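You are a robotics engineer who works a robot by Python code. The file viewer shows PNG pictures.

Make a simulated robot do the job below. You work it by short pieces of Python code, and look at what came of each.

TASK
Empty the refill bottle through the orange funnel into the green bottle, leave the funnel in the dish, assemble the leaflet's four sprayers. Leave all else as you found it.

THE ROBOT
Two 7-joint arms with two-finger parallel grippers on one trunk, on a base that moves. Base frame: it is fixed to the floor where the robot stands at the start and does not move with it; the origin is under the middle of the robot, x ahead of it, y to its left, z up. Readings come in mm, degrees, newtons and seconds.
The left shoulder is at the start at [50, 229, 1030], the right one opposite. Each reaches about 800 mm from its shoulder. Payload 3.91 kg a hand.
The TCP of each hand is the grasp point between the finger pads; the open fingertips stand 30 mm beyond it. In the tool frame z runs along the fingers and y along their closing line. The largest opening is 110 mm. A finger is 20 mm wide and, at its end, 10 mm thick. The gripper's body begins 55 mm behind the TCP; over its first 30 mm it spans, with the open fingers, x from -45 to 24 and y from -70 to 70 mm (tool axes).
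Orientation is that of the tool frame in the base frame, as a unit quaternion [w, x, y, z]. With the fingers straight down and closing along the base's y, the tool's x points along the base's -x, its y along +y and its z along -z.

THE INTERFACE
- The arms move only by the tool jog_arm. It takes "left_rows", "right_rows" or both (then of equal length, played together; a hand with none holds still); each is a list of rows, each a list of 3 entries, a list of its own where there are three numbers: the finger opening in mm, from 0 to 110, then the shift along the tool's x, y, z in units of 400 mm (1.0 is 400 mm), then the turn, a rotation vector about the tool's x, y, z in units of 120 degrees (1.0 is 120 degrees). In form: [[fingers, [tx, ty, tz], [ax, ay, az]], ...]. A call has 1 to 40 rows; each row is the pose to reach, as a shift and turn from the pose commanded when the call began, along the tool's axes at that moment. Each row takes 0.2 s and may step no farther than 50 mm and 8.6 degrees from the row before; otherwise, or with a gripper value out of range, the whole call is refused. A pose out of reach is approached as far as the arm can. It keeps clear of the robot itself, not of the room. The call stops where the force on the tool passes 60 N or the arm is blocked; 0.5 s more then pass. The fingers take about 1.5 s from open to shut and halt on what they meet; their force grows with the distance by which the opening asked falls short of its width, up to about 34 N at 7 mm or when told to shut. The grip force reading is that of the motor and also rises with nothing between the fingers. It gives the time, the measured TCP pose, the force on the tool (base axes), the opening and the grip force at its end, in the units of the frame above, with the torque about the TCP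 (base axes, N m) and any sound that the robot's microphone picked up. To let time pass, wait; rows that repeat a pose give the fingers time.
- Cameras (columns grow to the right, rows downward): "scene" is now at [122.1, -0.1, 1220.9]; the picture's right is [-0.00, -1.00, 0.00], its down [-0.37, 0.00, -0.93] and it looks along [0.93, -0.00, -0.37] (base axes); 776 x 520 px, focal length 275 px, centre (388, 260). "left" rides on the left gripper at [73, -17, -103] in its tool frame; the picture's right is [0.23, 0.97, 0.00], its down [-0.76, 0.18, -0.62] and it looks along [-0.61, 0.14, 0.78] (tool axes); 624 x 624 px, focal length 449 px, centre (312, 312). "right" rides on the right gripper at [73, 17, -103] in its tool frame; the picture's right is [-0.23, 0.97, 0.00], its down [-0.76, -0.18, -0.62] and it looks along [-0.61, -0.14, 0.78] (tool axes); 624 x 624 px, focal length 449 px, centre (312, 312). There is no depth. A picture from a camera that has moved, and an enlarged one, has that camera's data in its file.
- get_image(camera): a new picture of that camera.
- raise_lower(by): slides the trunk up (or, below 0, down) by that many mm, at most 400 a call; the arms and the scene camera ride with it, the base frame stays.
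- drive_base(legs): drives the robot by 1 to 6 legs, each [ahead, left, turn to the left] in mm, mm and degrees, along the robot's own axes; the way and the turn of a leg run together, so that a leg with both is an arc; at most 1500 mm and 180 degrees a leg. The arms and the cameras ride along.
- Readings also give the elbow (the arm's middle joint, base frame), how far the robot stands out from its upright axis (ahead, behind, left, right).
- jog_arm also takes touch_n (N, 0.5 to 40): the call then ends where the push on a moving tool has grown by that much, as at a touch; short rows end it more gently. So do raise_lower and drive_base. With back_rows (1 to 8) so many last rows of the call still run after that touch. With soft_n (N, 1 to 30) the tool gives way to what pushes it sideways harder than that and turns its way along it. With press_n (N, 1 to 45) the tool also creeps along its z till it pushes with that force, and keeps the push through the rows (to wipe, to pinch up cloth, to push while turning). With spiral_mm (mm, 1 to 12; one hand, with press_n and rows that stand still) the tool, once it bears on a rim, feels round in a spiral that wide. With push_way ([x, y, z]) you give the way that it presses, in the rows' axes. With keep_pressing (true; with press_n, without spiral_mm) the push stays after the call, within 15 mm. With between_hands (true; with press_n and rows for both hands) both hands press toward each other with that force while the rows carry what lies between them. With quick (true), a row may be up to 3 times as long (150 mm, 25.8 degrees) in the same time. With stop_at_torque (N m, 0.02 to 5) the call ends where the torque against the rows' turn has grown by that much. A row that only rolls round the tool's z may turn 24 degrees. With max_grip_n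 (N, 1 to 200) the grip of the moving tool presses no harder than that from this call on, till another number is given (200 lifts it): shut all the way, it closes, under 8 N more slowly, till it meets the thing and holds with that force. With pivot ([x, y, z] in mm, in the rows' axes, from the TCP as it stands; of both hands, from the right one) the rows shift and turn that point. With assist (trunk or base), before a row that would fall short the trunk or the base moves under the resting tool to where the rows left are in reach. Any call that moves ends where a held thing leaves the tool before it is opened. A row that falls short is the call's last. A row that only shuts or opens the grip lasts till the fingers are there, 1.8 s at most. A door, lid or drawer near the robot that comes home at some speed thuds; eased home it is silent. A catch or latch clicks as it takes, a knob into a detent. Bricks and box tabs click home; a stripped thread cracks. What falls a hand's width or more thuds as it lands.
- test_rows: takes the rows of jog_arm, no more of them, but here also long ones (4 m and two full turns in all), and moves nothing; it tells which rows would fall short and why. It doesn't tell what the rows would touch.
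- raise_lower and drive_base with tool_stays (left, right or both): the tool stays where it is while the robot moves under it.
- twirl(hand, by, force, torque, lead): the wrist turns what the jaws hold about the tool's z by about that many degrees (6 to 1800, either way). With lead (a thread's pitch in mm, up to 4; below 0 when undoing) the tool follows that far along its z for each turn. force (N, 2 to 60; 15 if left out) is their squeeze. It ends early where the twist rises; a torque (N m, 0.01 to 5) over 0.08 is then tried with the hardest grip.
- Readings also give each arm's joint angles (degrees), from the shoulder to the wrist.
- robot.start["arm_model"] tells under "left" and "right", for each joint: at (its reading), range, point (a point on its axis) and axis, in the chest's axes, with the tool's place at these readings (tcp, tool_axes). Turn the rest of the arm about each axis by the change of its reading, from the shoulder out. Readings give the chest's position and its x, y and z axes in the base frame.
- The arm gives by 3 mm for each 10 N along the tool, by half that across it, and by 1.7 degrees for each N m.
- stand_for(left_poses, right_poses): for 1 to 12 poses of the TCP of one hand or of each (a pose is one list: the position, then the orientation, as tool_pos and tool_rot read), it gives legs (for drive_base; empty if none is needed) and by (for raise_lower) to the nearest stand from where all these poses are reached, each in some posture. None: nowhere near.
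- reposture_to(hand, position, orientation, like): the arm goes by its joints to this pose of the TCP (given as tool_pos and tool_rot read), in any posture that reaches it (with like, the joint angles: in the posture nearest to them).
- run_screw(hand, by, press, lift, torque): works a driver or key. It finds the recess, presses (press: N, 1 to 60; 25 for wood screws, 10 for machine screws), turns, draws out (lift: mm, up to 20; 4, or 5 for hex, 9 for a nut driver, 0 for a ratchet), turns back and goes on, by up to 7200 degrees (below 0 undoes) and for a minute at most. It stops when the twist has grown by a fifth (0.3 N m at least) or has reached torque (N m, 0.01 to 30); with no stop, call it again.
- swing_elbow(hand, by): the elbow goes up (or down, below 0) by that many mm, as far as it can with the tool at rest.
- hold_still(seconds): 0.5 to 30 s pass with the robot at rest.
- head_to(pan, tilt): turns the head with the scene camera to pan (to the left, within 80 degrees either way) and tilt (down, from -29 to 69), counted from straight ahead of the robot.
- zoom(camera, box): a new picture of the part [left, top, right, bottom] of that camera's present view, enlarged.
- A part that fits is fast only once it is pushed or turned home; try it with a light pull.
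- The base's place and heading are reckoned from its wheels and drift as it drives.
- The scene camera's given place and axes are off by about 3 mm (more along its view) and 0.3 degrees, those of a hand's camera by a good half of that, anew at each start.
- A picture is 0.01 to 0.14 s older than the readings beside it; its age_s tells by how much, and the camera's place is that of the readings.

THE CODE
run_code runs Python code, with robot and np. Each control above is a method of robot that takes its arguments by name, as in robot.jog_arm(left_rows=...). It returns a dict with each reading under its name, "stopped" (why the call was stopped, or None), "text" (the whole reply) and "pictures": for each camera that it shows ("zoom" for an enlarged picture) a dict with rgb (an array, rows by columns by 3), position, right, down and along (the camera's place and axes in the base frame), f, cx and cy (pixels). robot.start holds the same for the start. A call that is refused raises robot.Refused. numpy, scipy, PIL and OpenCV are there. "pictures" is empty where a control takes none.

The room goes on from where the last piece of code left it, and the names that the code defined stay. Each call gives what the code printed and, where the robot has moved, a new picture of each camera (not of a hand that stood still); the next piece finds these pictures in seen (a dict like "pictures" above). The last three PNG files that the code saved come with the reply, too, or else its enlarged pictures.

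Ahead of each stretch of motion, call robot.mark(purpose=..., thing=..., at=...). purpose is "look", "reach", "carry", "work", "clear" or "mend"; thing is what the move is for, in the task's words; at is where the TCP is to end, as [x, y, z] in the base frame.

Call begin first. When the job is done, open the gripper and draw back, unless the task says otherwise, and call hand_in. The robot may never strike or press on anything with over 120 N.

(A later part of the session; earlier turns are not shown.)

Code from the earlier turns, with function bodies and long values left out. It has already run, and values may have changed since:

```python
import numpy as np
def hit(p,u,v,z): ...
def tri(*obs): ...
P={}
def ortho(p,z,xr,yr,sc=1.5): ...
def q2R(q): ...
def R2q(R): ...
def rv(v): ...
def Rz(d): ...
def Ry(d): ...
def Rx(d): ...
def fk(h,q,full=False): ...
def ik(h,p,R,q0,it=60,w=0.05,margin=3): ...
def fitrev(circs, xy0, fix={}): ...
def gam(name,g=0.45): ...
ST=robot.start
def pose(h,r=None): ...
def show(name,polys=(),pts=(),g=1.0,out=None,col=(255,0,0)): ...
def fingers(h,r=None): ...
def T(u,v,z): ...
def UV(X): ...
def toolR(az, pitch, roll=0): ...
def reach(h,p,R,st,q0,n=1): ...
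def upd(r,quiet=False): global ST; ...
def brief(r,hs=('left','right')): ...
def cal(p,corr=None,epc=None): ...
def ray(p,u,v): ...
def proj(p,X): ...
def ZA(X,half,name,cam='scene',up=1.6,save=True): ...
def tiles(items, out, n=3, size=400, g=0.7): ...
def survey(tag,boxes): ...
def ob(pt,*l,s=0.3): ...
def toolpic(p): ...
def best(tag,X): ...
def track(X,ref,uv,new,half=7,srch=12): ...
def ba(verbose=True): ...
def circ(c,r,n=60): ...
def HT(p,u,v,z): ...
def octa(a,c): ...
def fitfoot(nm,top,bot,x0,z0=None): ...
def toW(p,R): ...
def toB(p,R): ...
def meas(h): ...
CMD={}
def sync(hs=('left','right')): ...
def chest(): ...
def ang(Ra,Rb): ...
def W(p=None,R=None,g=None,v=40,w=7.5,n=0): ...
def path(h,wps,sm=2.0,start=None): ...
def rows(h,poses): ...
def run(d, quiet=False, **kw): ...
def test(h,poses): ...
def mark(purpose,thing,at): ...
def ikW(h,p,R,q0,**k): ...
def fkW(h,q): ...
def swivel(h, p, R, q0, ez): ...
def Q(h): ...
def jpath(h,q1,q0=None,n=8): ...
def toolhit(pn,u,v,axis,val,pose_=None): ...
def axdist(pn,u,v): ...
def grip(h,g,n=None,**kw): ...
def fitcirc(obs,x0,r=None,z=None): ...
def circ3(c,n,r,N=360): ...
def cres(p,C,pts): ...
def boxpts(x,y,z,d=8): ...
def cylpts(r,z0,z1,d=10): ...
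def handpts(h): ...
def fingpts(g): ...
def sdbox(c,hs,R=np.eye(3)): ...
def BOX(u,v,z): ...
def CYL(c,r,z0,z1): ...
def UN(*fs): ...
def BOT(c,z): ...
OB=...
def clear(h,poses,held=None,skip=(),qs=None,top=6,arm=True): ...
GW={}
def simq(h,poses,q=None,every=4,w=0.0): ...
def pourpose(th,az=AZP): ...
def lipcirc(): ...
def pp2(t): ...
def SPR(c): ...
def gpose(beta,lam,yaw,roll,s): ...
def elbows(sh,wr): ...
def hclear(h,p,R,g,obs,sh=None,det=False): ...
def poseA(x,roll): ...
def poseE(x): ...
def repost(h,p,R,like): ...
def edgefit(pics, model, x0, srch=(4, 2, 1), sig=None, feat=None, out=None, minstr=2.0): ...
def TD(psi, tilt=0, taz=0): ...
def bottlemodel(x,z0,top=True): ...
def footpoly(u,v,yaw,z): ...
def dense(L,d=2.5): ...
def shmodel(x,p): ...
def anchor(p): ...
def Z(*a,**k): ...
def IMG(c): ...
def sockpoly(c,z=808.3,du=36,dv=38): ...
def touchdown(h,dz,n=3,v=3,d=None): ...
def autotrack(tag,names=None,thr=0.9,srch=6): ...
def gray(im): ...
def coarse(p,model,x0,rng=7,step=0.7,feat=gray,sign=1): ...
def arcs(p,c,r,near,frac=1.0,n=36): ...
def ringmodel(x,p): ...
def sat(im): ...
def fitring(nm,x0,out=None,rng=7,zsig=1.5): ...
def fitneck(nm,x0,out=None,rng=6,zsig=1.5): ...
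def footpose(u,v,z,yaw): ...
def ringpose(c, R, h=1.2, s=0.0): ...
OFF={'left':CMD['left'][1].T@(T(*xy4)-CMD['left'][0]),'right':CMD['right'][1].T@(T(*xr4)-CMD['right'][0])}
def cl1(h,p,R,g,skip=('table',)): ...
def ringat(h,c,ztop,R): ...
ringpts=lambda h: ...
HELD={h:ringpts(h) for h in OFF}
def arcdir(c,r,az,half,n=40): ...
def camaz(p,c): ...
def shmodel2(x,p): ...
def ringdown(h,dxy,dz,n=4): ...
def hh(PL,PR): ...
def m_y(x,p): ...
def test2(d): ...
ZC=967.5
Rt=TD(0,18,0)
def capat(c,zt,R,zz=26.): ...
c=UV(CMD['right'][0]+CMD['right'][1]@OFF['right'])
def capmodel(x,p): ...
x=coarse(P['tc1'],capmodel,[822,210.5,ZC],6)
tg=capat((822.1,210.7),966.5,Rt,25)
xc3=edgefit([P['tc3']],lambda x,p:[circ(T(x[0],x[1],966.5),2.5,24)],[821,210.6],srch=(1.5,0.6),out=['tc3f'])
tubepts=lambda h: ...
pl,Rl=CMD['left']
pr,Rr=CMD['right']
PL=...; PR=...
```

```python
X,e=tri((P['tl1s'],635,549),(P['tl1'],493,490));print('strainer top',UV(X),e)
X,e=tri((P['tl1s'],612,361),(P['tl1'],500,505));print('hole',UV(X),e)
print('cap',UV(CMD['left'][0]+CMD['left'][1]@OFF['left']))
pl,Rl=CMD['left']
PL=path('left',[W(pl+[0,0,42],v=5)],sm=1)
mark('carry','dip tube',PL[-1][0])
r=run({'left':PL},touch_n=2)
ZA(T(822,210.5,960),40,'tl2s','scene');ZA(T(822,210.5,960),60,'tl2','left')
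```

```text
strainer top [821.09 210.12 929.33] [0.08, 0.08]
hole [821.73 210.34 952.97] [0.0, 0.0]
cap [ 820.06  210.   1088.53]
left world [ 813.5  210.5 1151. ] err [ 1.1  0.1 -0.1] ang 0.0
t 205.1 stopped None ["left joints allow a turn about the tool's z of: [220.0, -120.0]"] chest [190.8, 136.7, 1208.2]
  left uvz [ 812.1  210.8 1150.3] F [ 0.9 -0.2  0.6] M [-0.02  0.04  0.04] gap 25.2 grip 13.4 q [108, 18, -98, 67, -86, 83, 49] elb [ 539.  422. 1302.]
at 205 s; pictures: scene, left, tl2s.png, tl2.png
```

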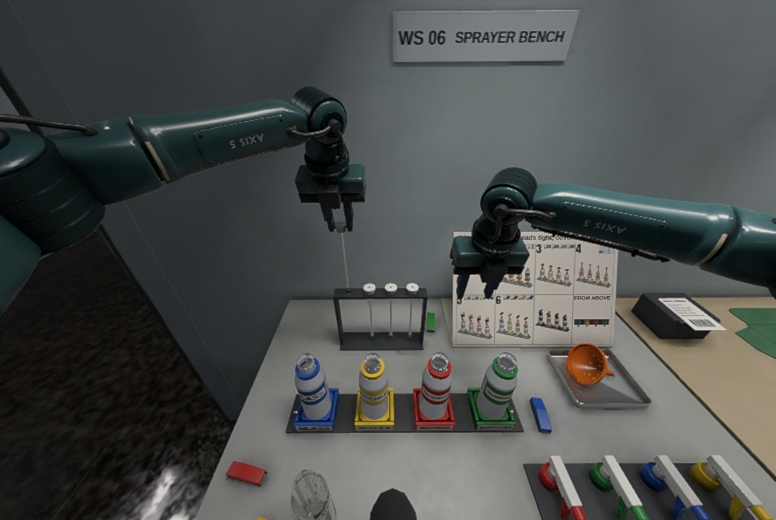

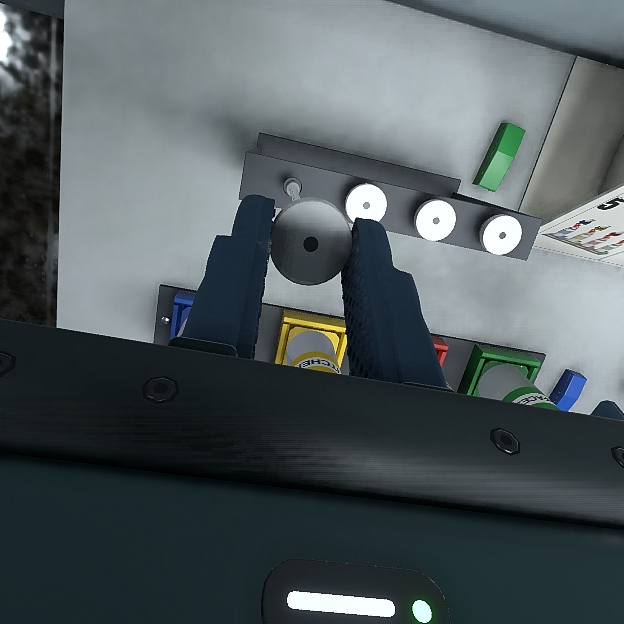

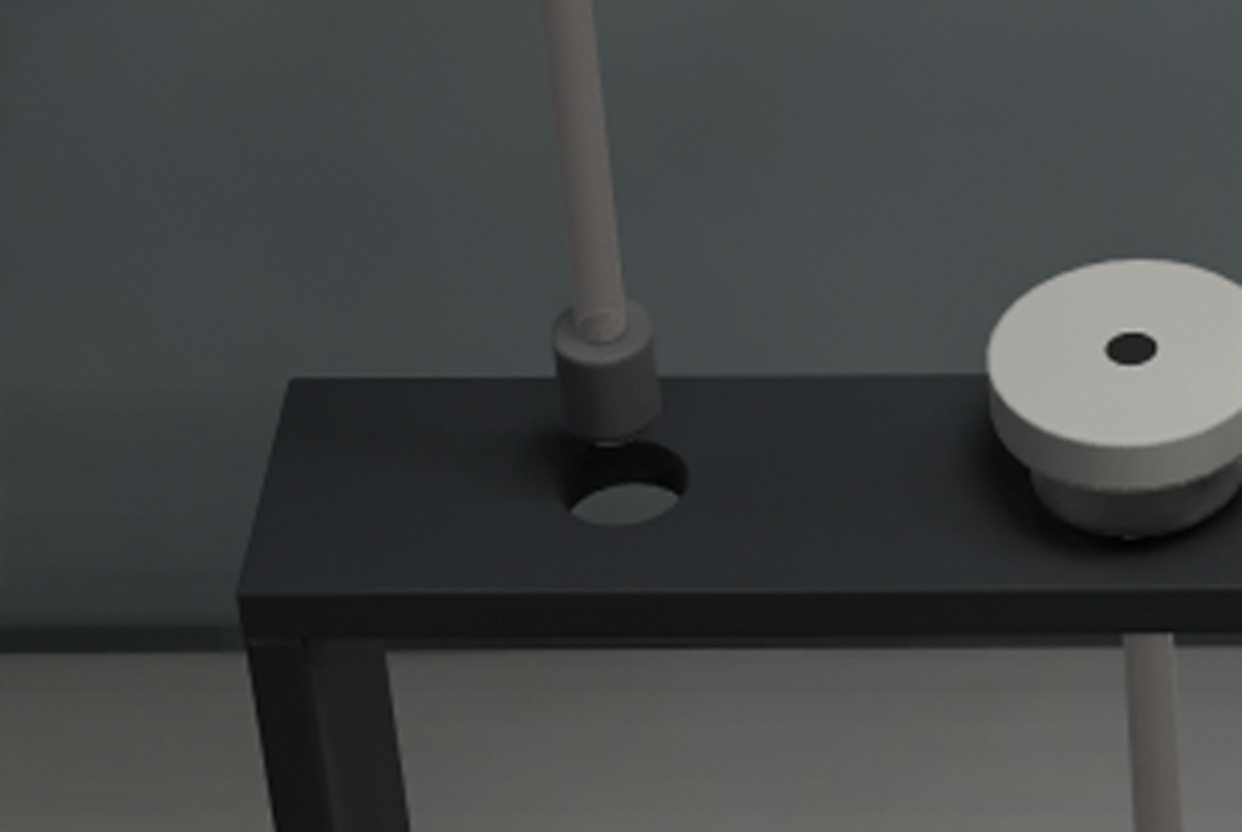

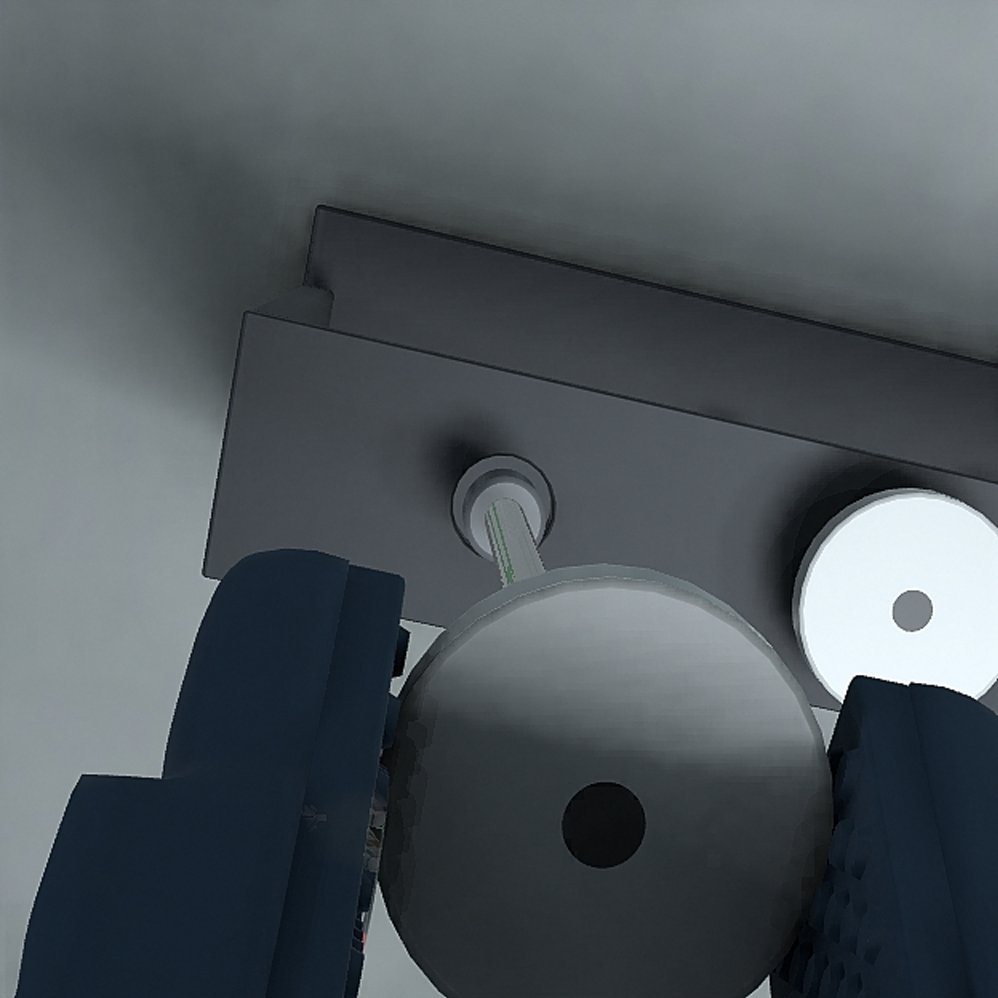

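```python
NECK={'blue':np.array([631.8,265.2]),'yellow':np.array([632.,145.8]),'red':np.array([630.6,25.6]),'green':np.array([630.4,-94.9])}
TUB=[np.array([821.3,v]) for v in (210.5,160.6,110.6,60.7)]
pl,Rl=CMD['left']
def objat(h,c,z,R): return T(c[0],c[1],z)-R@OFF[h]
Rl2=Rl
PL=path('left',[W(pl+[0,0,22],v=14),W(objat('left',NECK['blue']-[1,0],1156,Rl2),v=25),W(objat('left',NECK['blue']-[1,0],1143,Rl2),v=12)],sm=3)
PR=path('right',[W(n=3),W(T(795,45,1055),R=Rt,v=22),W(capat(TUB[3],ZC+28,Rt),g=40,v=15)],sm=2.5)
print(len(PL),len(PR))
OBs=OB['tubes']
def settubes(idx): OB['tubes']=UN(*[UN(CYL(TUB[i],14,961,968),CYL(TUB[i],11,951,968),CYL(TUB[i],5,795,951)) for i in idx]) if idx else (lambda X: np.full(len(X),999.))
settubes([1,2,3])
clear('left',PL,held=HELD['left'],skip=('table',));clear('right',PR,skip=('table',));hh(PL,PR)
t=test2({'left':PL,'right':PR})
if 'every row' in t:
    mark('carry','dip tube',PL[-1][0])
    r=run({'left':PL,'right':PR})
    ZA(T(*TUB[3],ZC),45,'td1','right')
    x=coarse(P['td1'],capmodel,[*TUB[3],ZC],6);xc=edgefit([P['td1']],capmodel,x,srch=(1.0,0.6),out=['td1f'],sig=[20,20,3])
    ZA(T(632,265,965),40,'tb1s','scene');ZA(T(632,265,960),45,'tb1','left')
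```

```text
14 14
clear: [(10, 'held-rack', 0), (11, 'held-blue', 13), (30, 'held-tubes', 0), (98, 'held-yellow', 9), (118, 'hand-wall', 0), (134, 'held-refill', 13)] q end [118.  45. -95. 119. -82.  88.  74.]
clear: [(19, 'fing-tubes', 13), (35, 'fing-rack', 13), (96, 'fing-green', 0), (100, 'hand-tubes', 13), (102, 'fing-red', 2), (115, 'fing-leaflet', 13)] q end [  91.   14.  -94.   68. -103.   77.   56.]
hand-hand [158, 160, 162, 161, 155, 142, 132, 123, 123, 131, 143, 154, 158, 158]
test2: every row is in reach
left world [ 623.1  267.2 1163.1] err [-0.1  1.6 -0.5] ang 0.0
right world [ 813.2   61.  1017.3] err [-0.1  0.3  0.1] ang 0.3
t 208.2 stopped None ["left joints allow a turn about the tool's z of: [240.0, -100.0]", "right joints allow a turn about the tool's z of: [120.0, -220.0]"] chest [190.8, 136.8, 1207.7]
  left uvz [ 621.4  267.1 1164. ] F [ 1.2 -0.  -0.5] M [ 0.01 -0.    0.  ] gap 25.2 grip 13.0 q [120, 45, -96, 119, -82, 88, 73] elb [ 459.  550. 1319.]
  right uvz [ 812.    60.7 1017.7] F [-0.  -0.3  0.5] M [ 0.01 -0.01  0.01] gap 39.9 grip 0.1 q [91, 14, -93, 68, -103, 77, 56] elb [ 561. -170. 1213.]
fit [820.59  60.14 967.43] n 48 inl 0.96
at 208 s; pictures: scene, right, left, td1f.png, tb1s.png, tb1.png
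```

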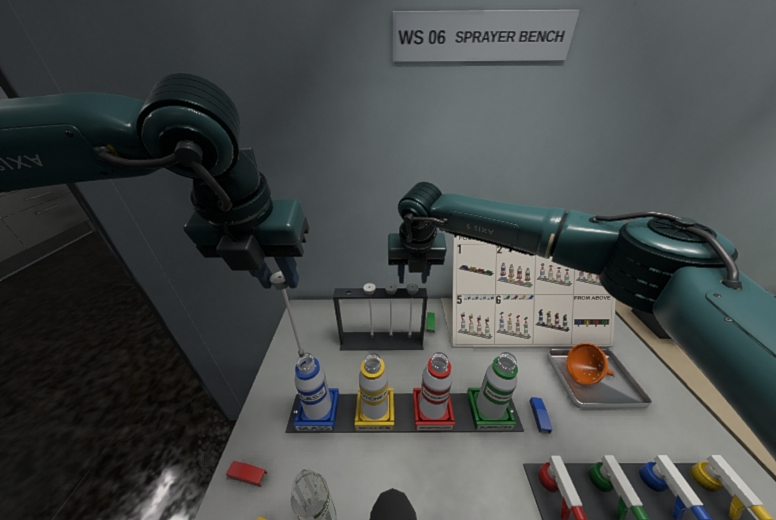

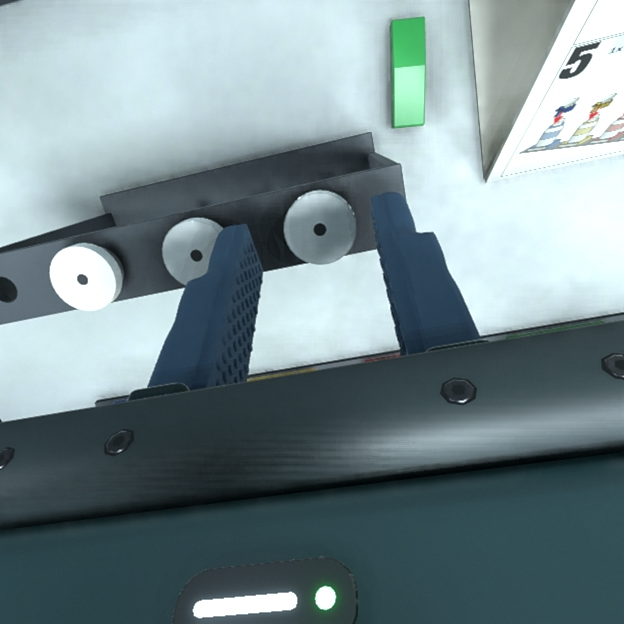

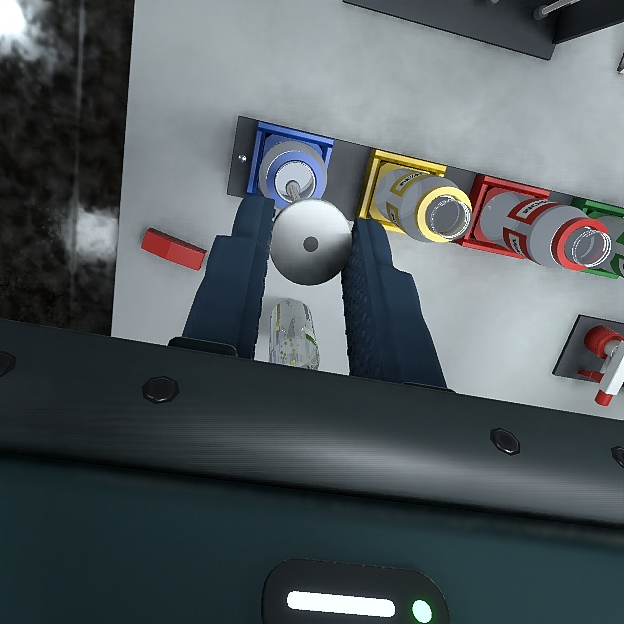

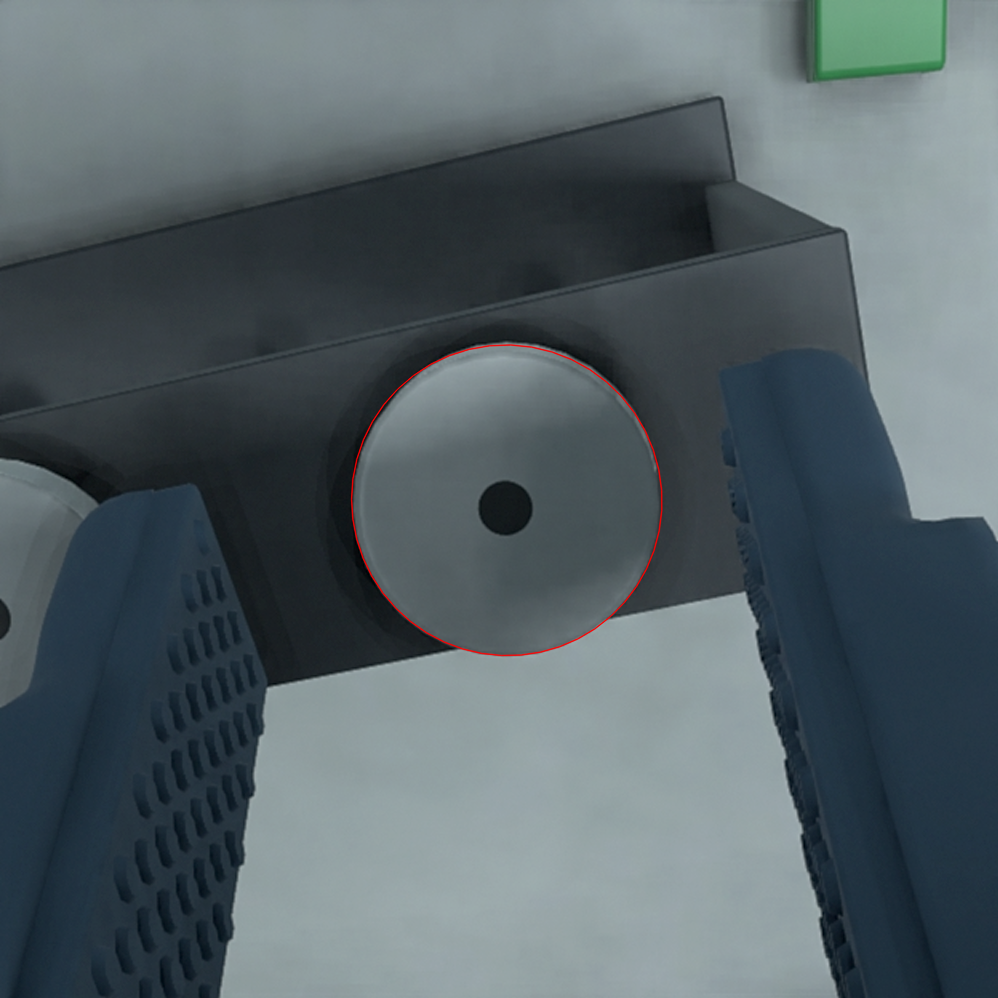

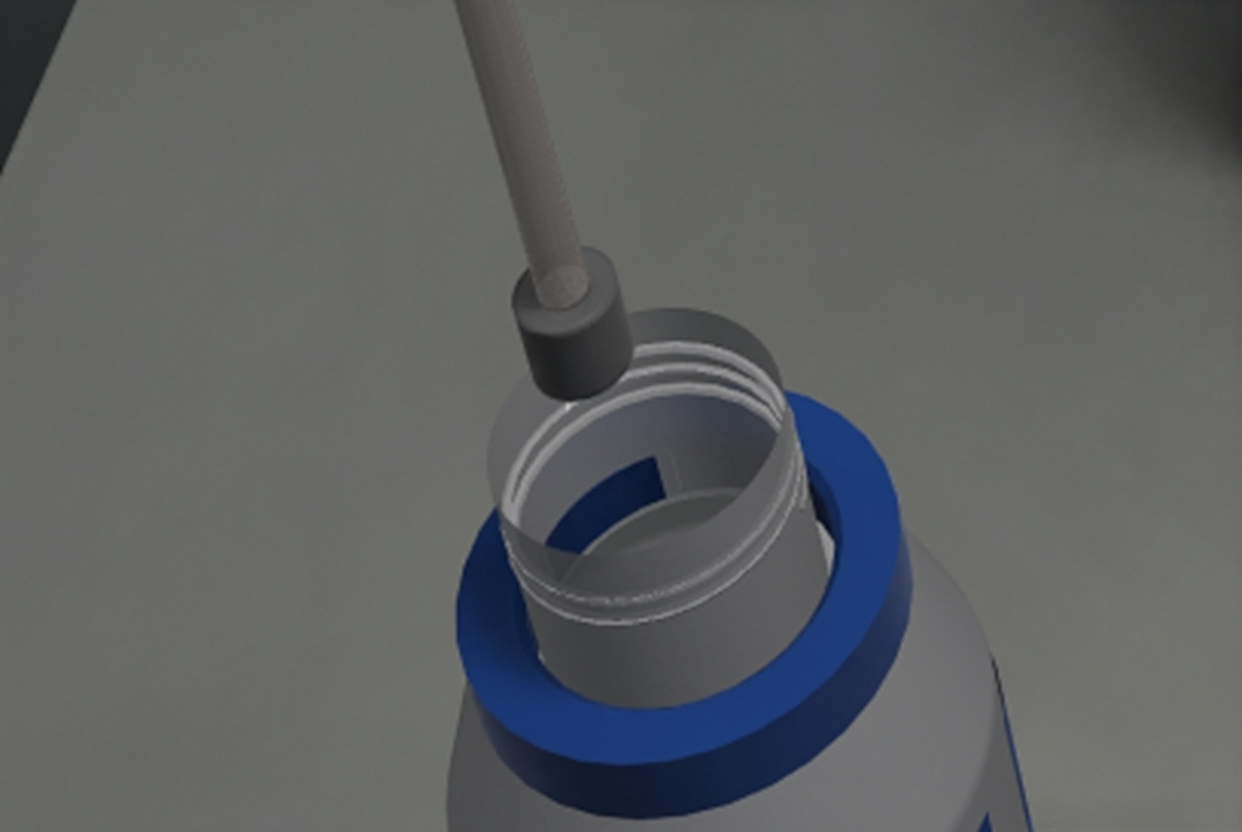

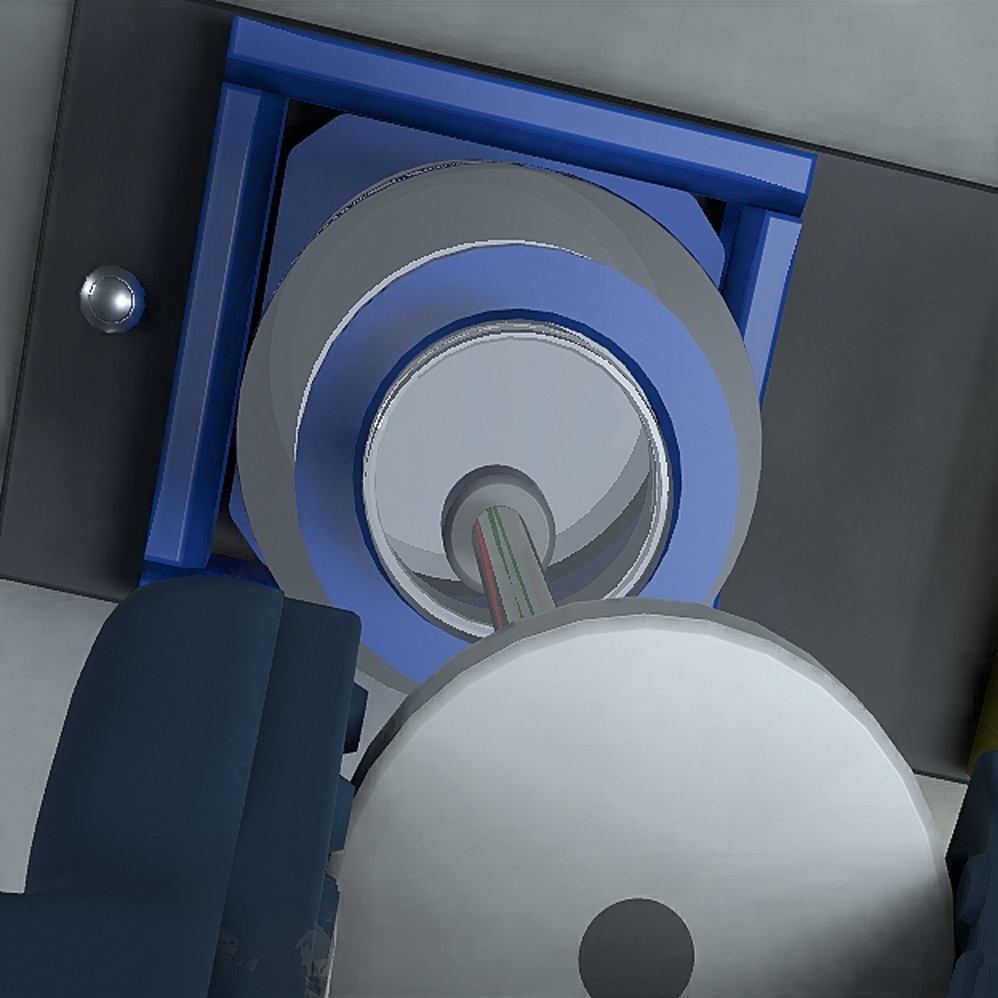

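```python
X,e=tri((P['tb1s'],562,286),(P['tb1'],498,530));print('strainer top',UV(X),e)
print('cap',UV(CMD['left'][0]+CMD['left'][1]@OFF['left']))
print('neck hand',HT('tb1',517,483,953))
xn=edgefit([P['tb1']],lambda x,p:[arcdir(T(x[0],x[1],929),21,50,45,30),arcdir(T(x[0],x[1],917),28,-60,50,30)],[632,265],srch=(1.2,0.6),out=['tb1f'])
xs=edgefit([P['tb1s']],lambda x,p:[circ(T(*x),13.9,48)],[632,265.2,961],srch=(1.0,0.6),out=['tb1sf'],minstr=0.8,sig=[1,20,20])
```

```text
strainer top [631.49 266.54 985.89] [0.72, 0.72]
cap [ 630.78  265.69 1142.85]
neck hand [633.24 263.18 953.  ]
fit [632.74 264.49] n 40 inl 0.72
fit [632.06 265.82 960.64] n 26 inl 0.54
at 208 s; pictures: tb1f.png, tb1sf.png
```

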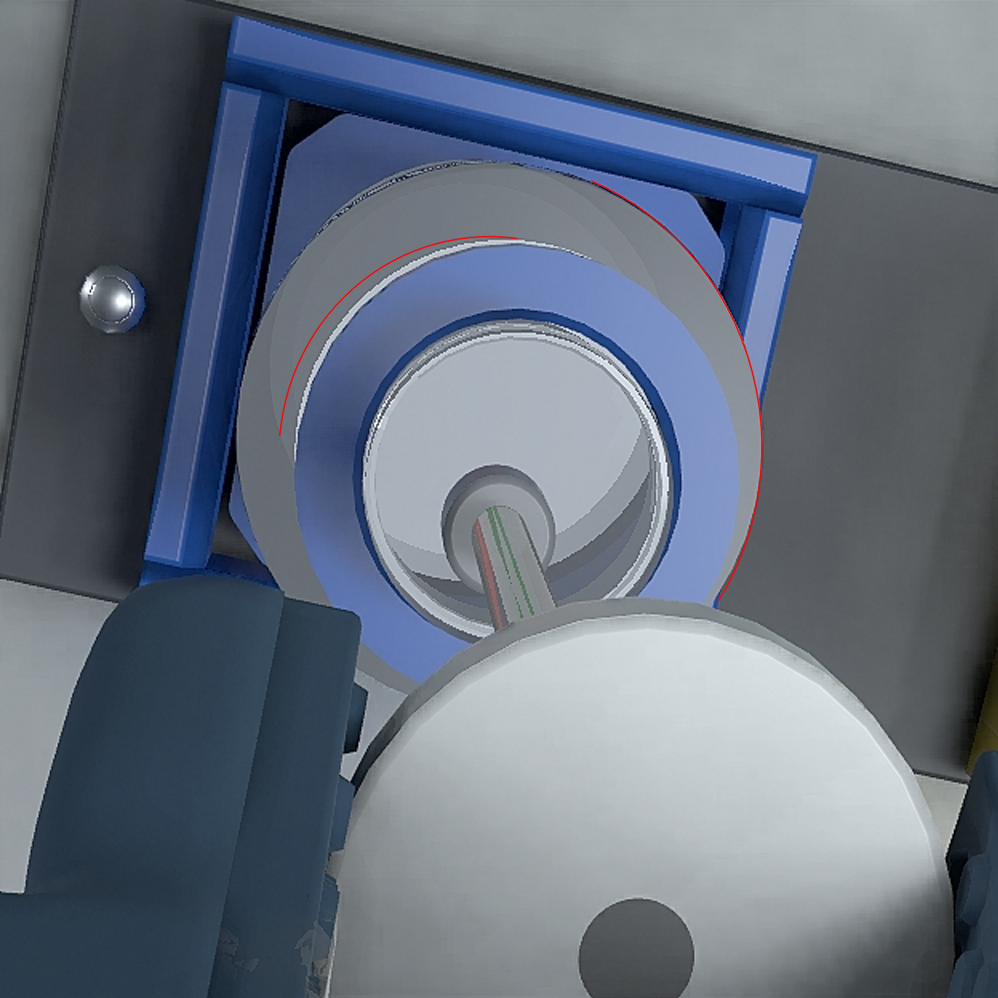

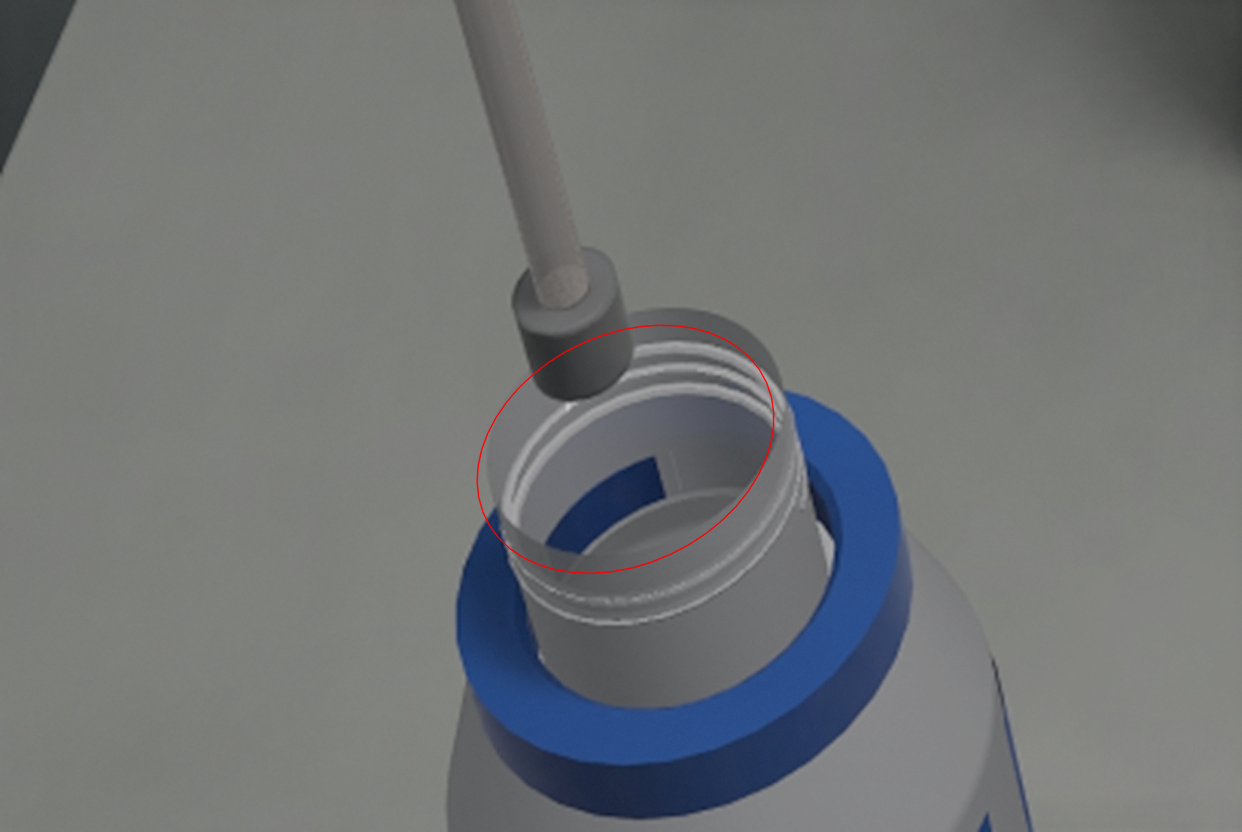

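```python
pl,Rl=CMD['left'];pr,Rr=CMD['right']
d=T(1.7,-1.7,0)
PL=path('left',[W(pl+d+[0,0,-10],v=6),W(pl+d+[0,0,-35],v=12),W(objat('left',(632.5,264.0),984,Rl),v=22)],sm=2)
tg=capat((820.4,60.1),967,Rt,25)
PR=path('right',[W(np.r_[tg[:2],pr[2]-10],v=3),W(tg,v=3,g=38)],sm=1.5)
print(len(PL),len(PR))
mark('carry','dip tube',PL[-1][0])
r=run({'left':PL,'right':PR})
ZA(T(*TUB[3],ZC),45,'td2','right');ZA(T(632,265,968),35,'tb2s','scene');ZA(T(632,265,955),40,'tb2','left')
```

```text
12 12
left world [ 624.4  264.8 1004.4] err [-0.5  0.5 -0.3] ang 0.0
right world [814.3  60.7 987. ] err [ 1.6  0.6 -0.7] ang 0.2
t 211.0 stopped None ["left joints allow a turn about the tool's z of: [260.0, -90.0]", "right joints allow a turn about the tool's z of: [120.0, -230.0]"] chest [192.0, 136.5, 1209.8]
  left uvz [ 622.6  264.7 1005.2] F [ 0.1 -0.3  0.1] M [-0.02  0.03  0.  ] gap 25.2 grip 12.8 q [102, 44, -108, 124, -106, 74, 83] elb [ 488.  547. 1252.]
  right uvz [813.1  61.5 987.1] F [-0.7 -0.3  0.2] M [0.02 0.01 0.  ] gap 39.1 grip 0.1 q [88, 14, -94, 67, -105, 74, 56] elb [ 564. -169. 1197.]
at 211 s; pictures: scene, right, left, td2.png, tb2s.png, tb2.png
```

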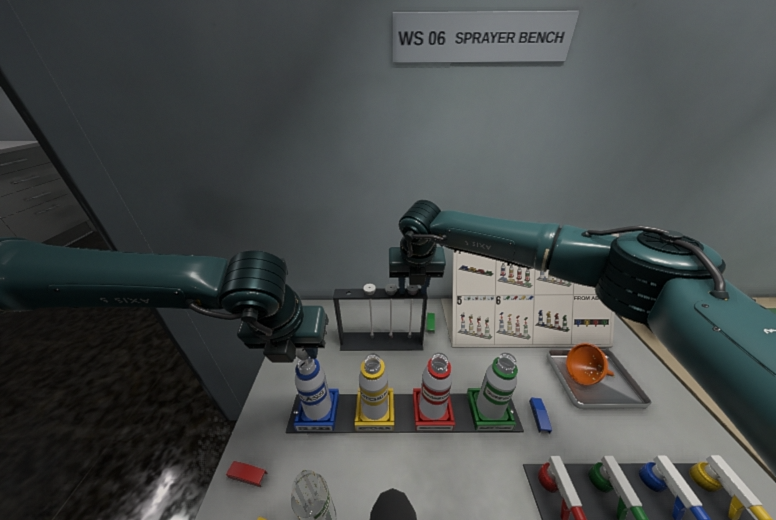

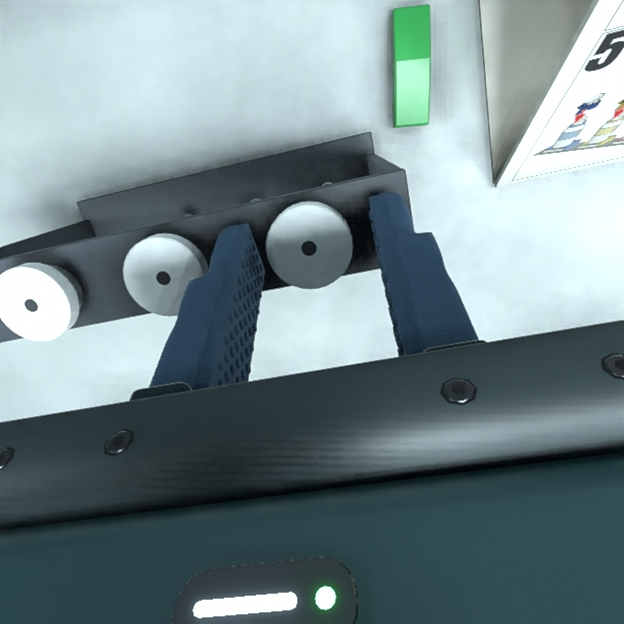

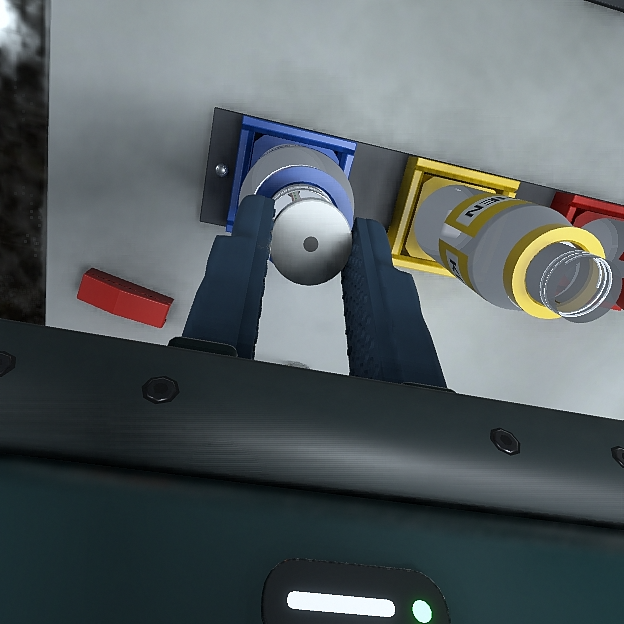

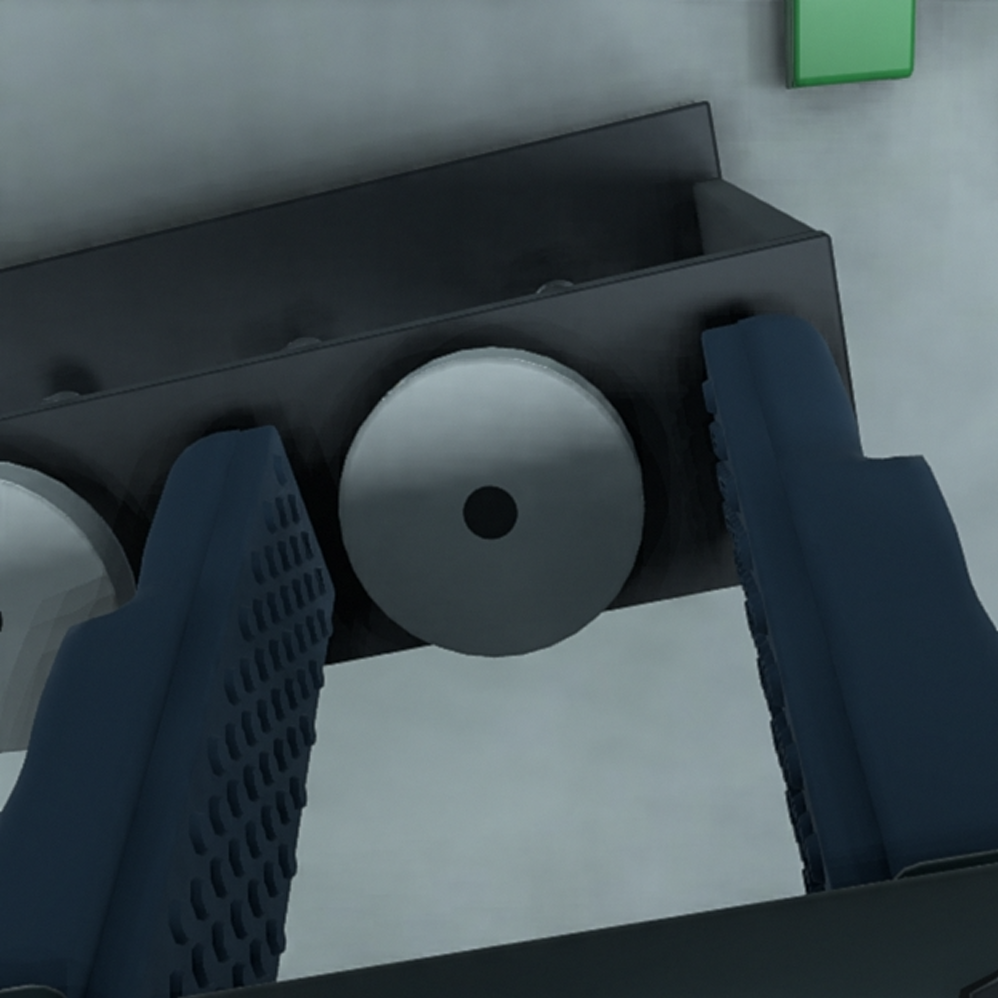

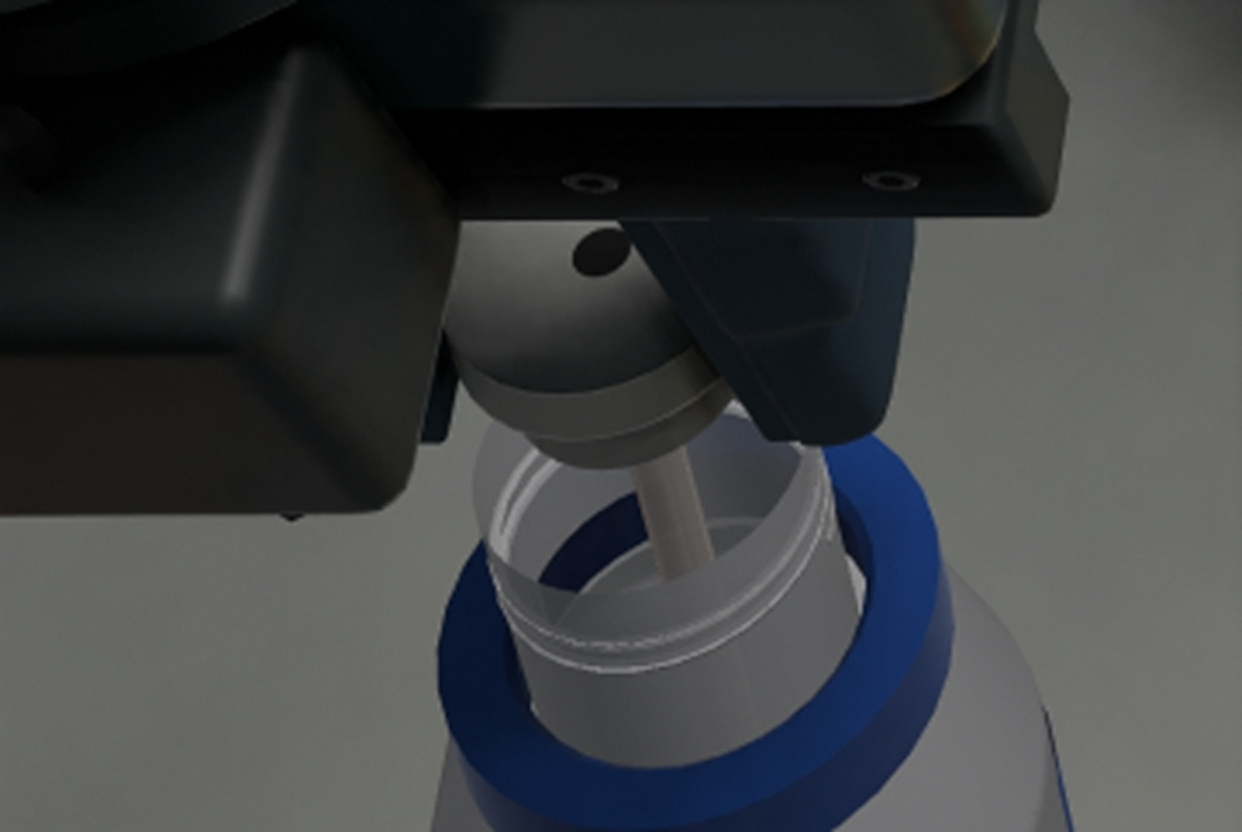

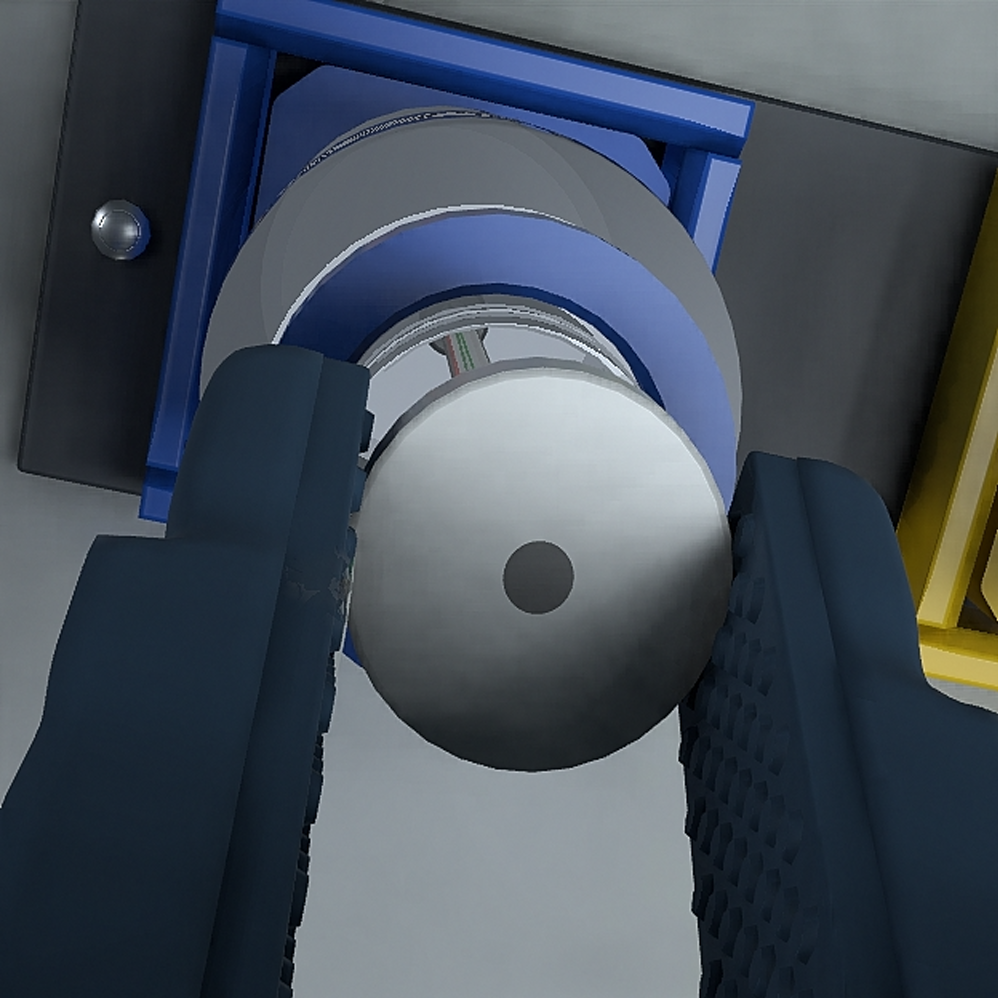

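```python
def bodym(x,p):
    c=T(*x[:3]);az=camaz(p,c);return [arcdir(c-[0,0,x[4]],x[3],az+s*85,25,16) for s in (1,-1)]
for nm,x0 in (('nb1',[631.82,265.1,930.37]),('ng1',[630.45,-94.95,930.56])):
    edgefit([P[nm]],lambda x,p:bodym(list(x0)+list(x),p),[28,12],srch=(1.5,0.7),out=['bm'+nm],minstr=1)
def m_b(x,p):
    c=T(x[0],x[1],929.5);return [arcdir(c,21,15,42,30),arcdir(c-[0,0,12],27.5,-70,25,16),arcdir(c-[0,0,12],27.5,50,15,10)]
xn=edgefit([P['tb2']],m_b,[632.5,264],srch=(1.2,0.6),out=['tb2f'],minstr=1)
print('cap',UV(CMD['left'][0]+CMD['left'][1]@OFF['left']),HT('tb2',538,577,983.6))
```

```text
fit [27.48 21.54] n 30 inl 1.00
fit [27.33 20.62] n 29 inl 0.97
fit [631.96 264.67] n 40 inl 0.88
cap [632.35 264.14 983.92] [632.35 264.15 983.6 ]
at 211 s; pictures: bmnb1.png, bmng1.png, tb2f.png
```

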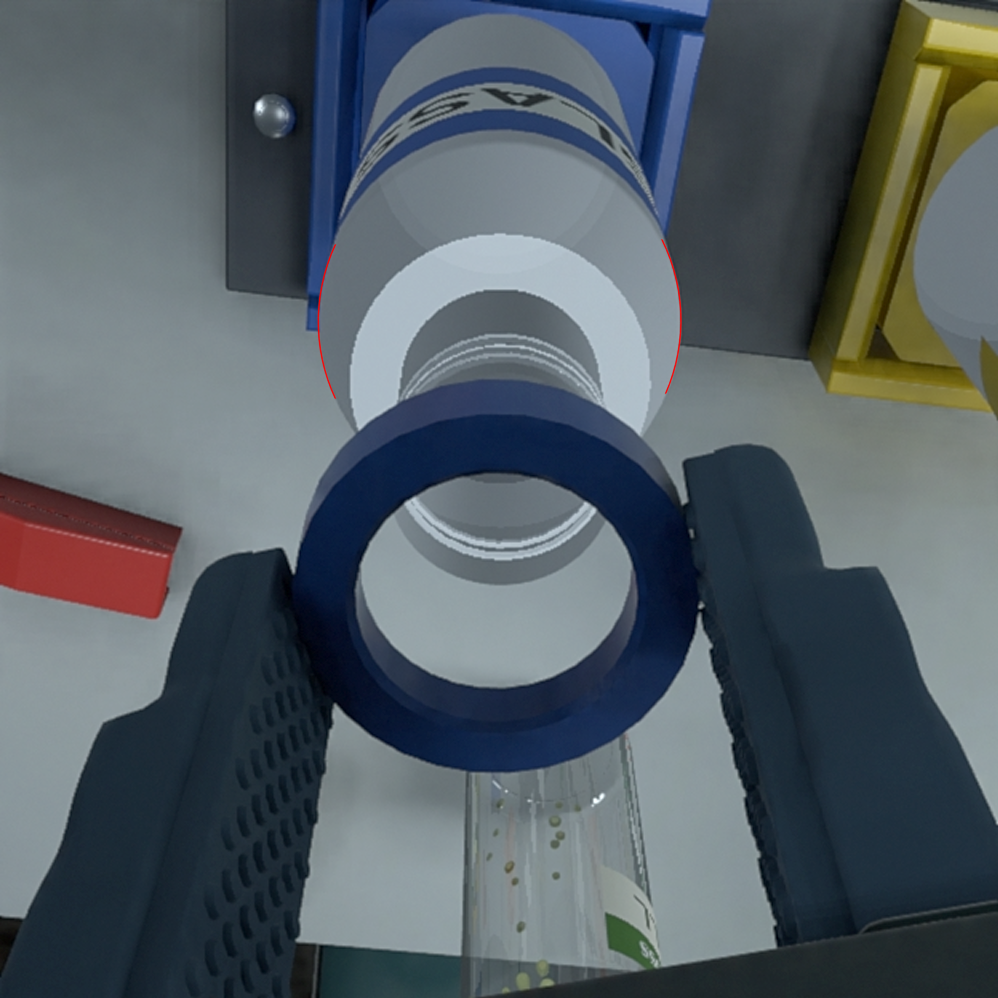

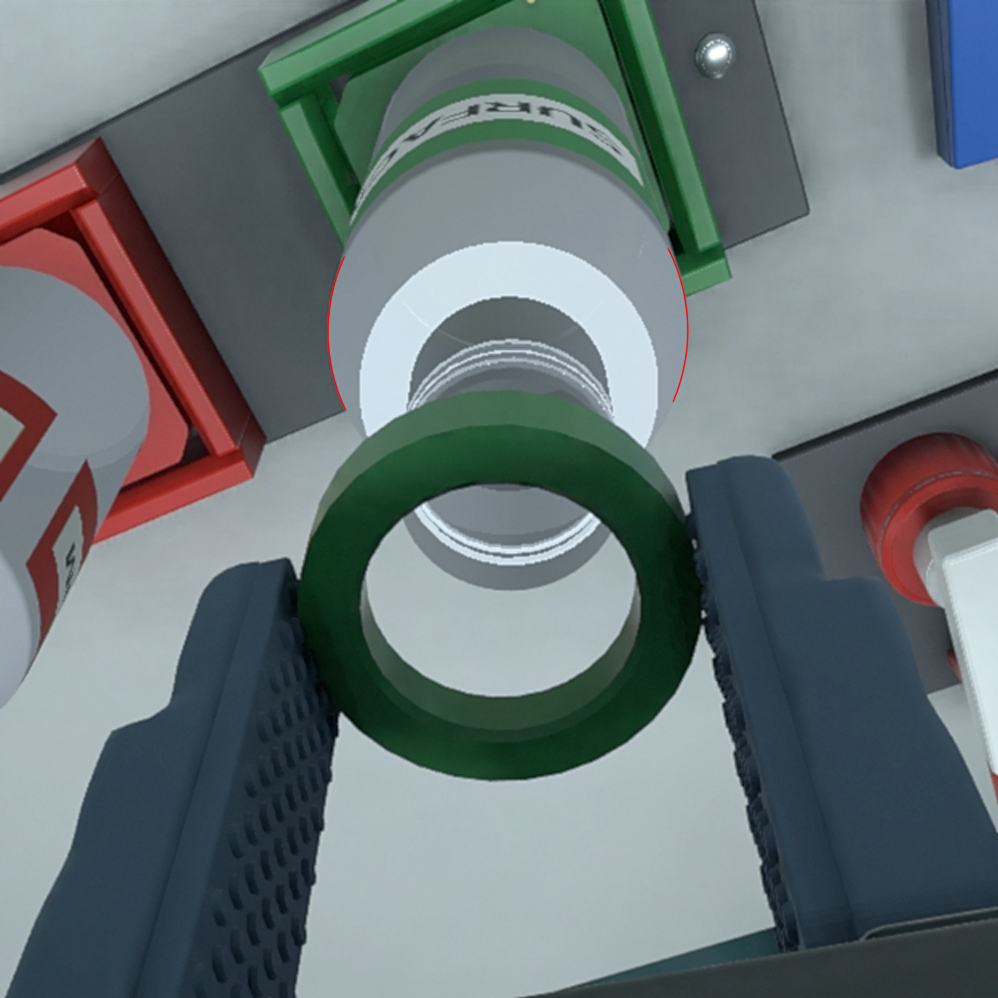

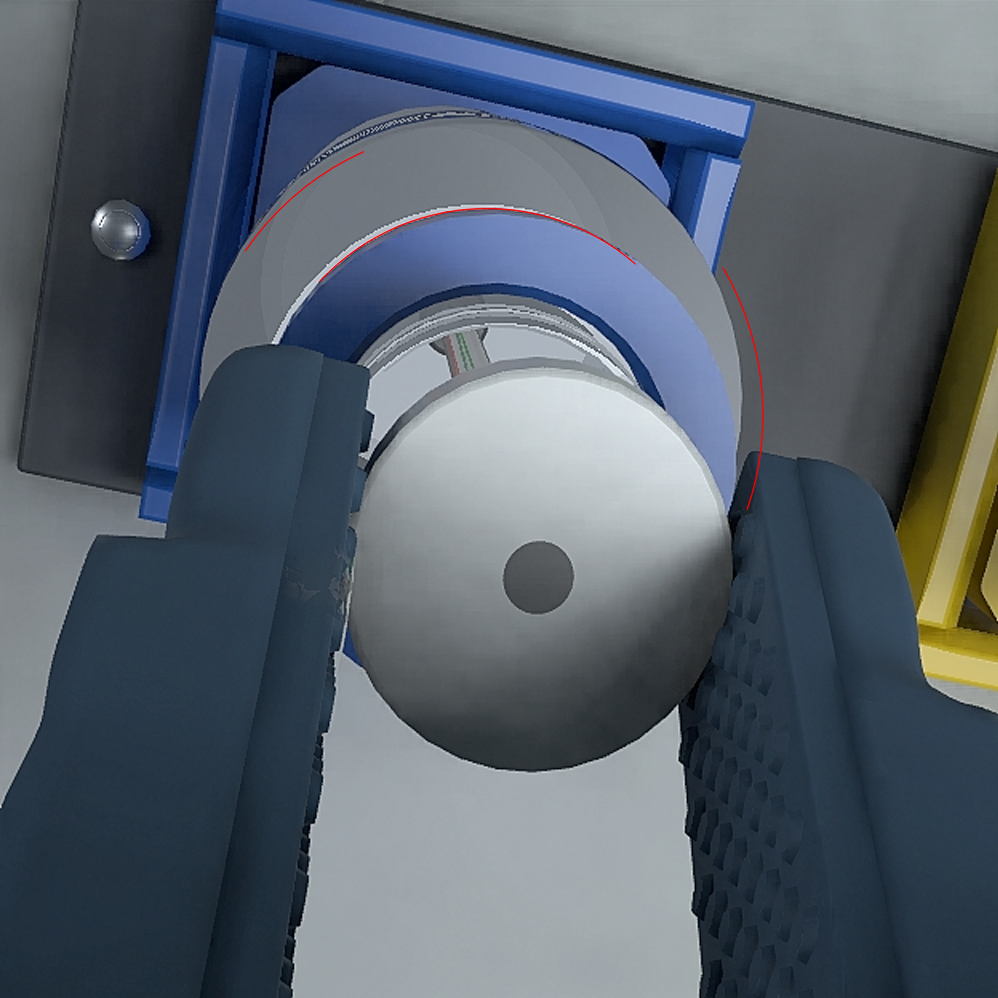

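```python
def bodyfit(nm,x0,a0,half,out=None,z=908.5,zs=1.5):
    m=lambda x,p:[arcdir(T(*x[:3]),27.4,a0,half,60)]
    x=coarse(P[nm],m,[x0[0],x0[1],z],3,step=0.5,sign=0)
    return edgefit([P[nm]],m,x,srch=(1.0,0.6),out=[out],minstr=1,sig=[20,20,zs])
xn=bodyfit('tb2',[632.3,264.5],-12,80,'tb2f')
xn1=bodyfit('tb1',[632.3,264.5],-5,110,'tb1f')
```

```text
fit [632.58 265.5  909.09] n 59 inl 0.88
fit [633.14 262.97 908.48] n 57 inl 0.93
at 211 s; pictures: tb2f.png, tb1f.png
```

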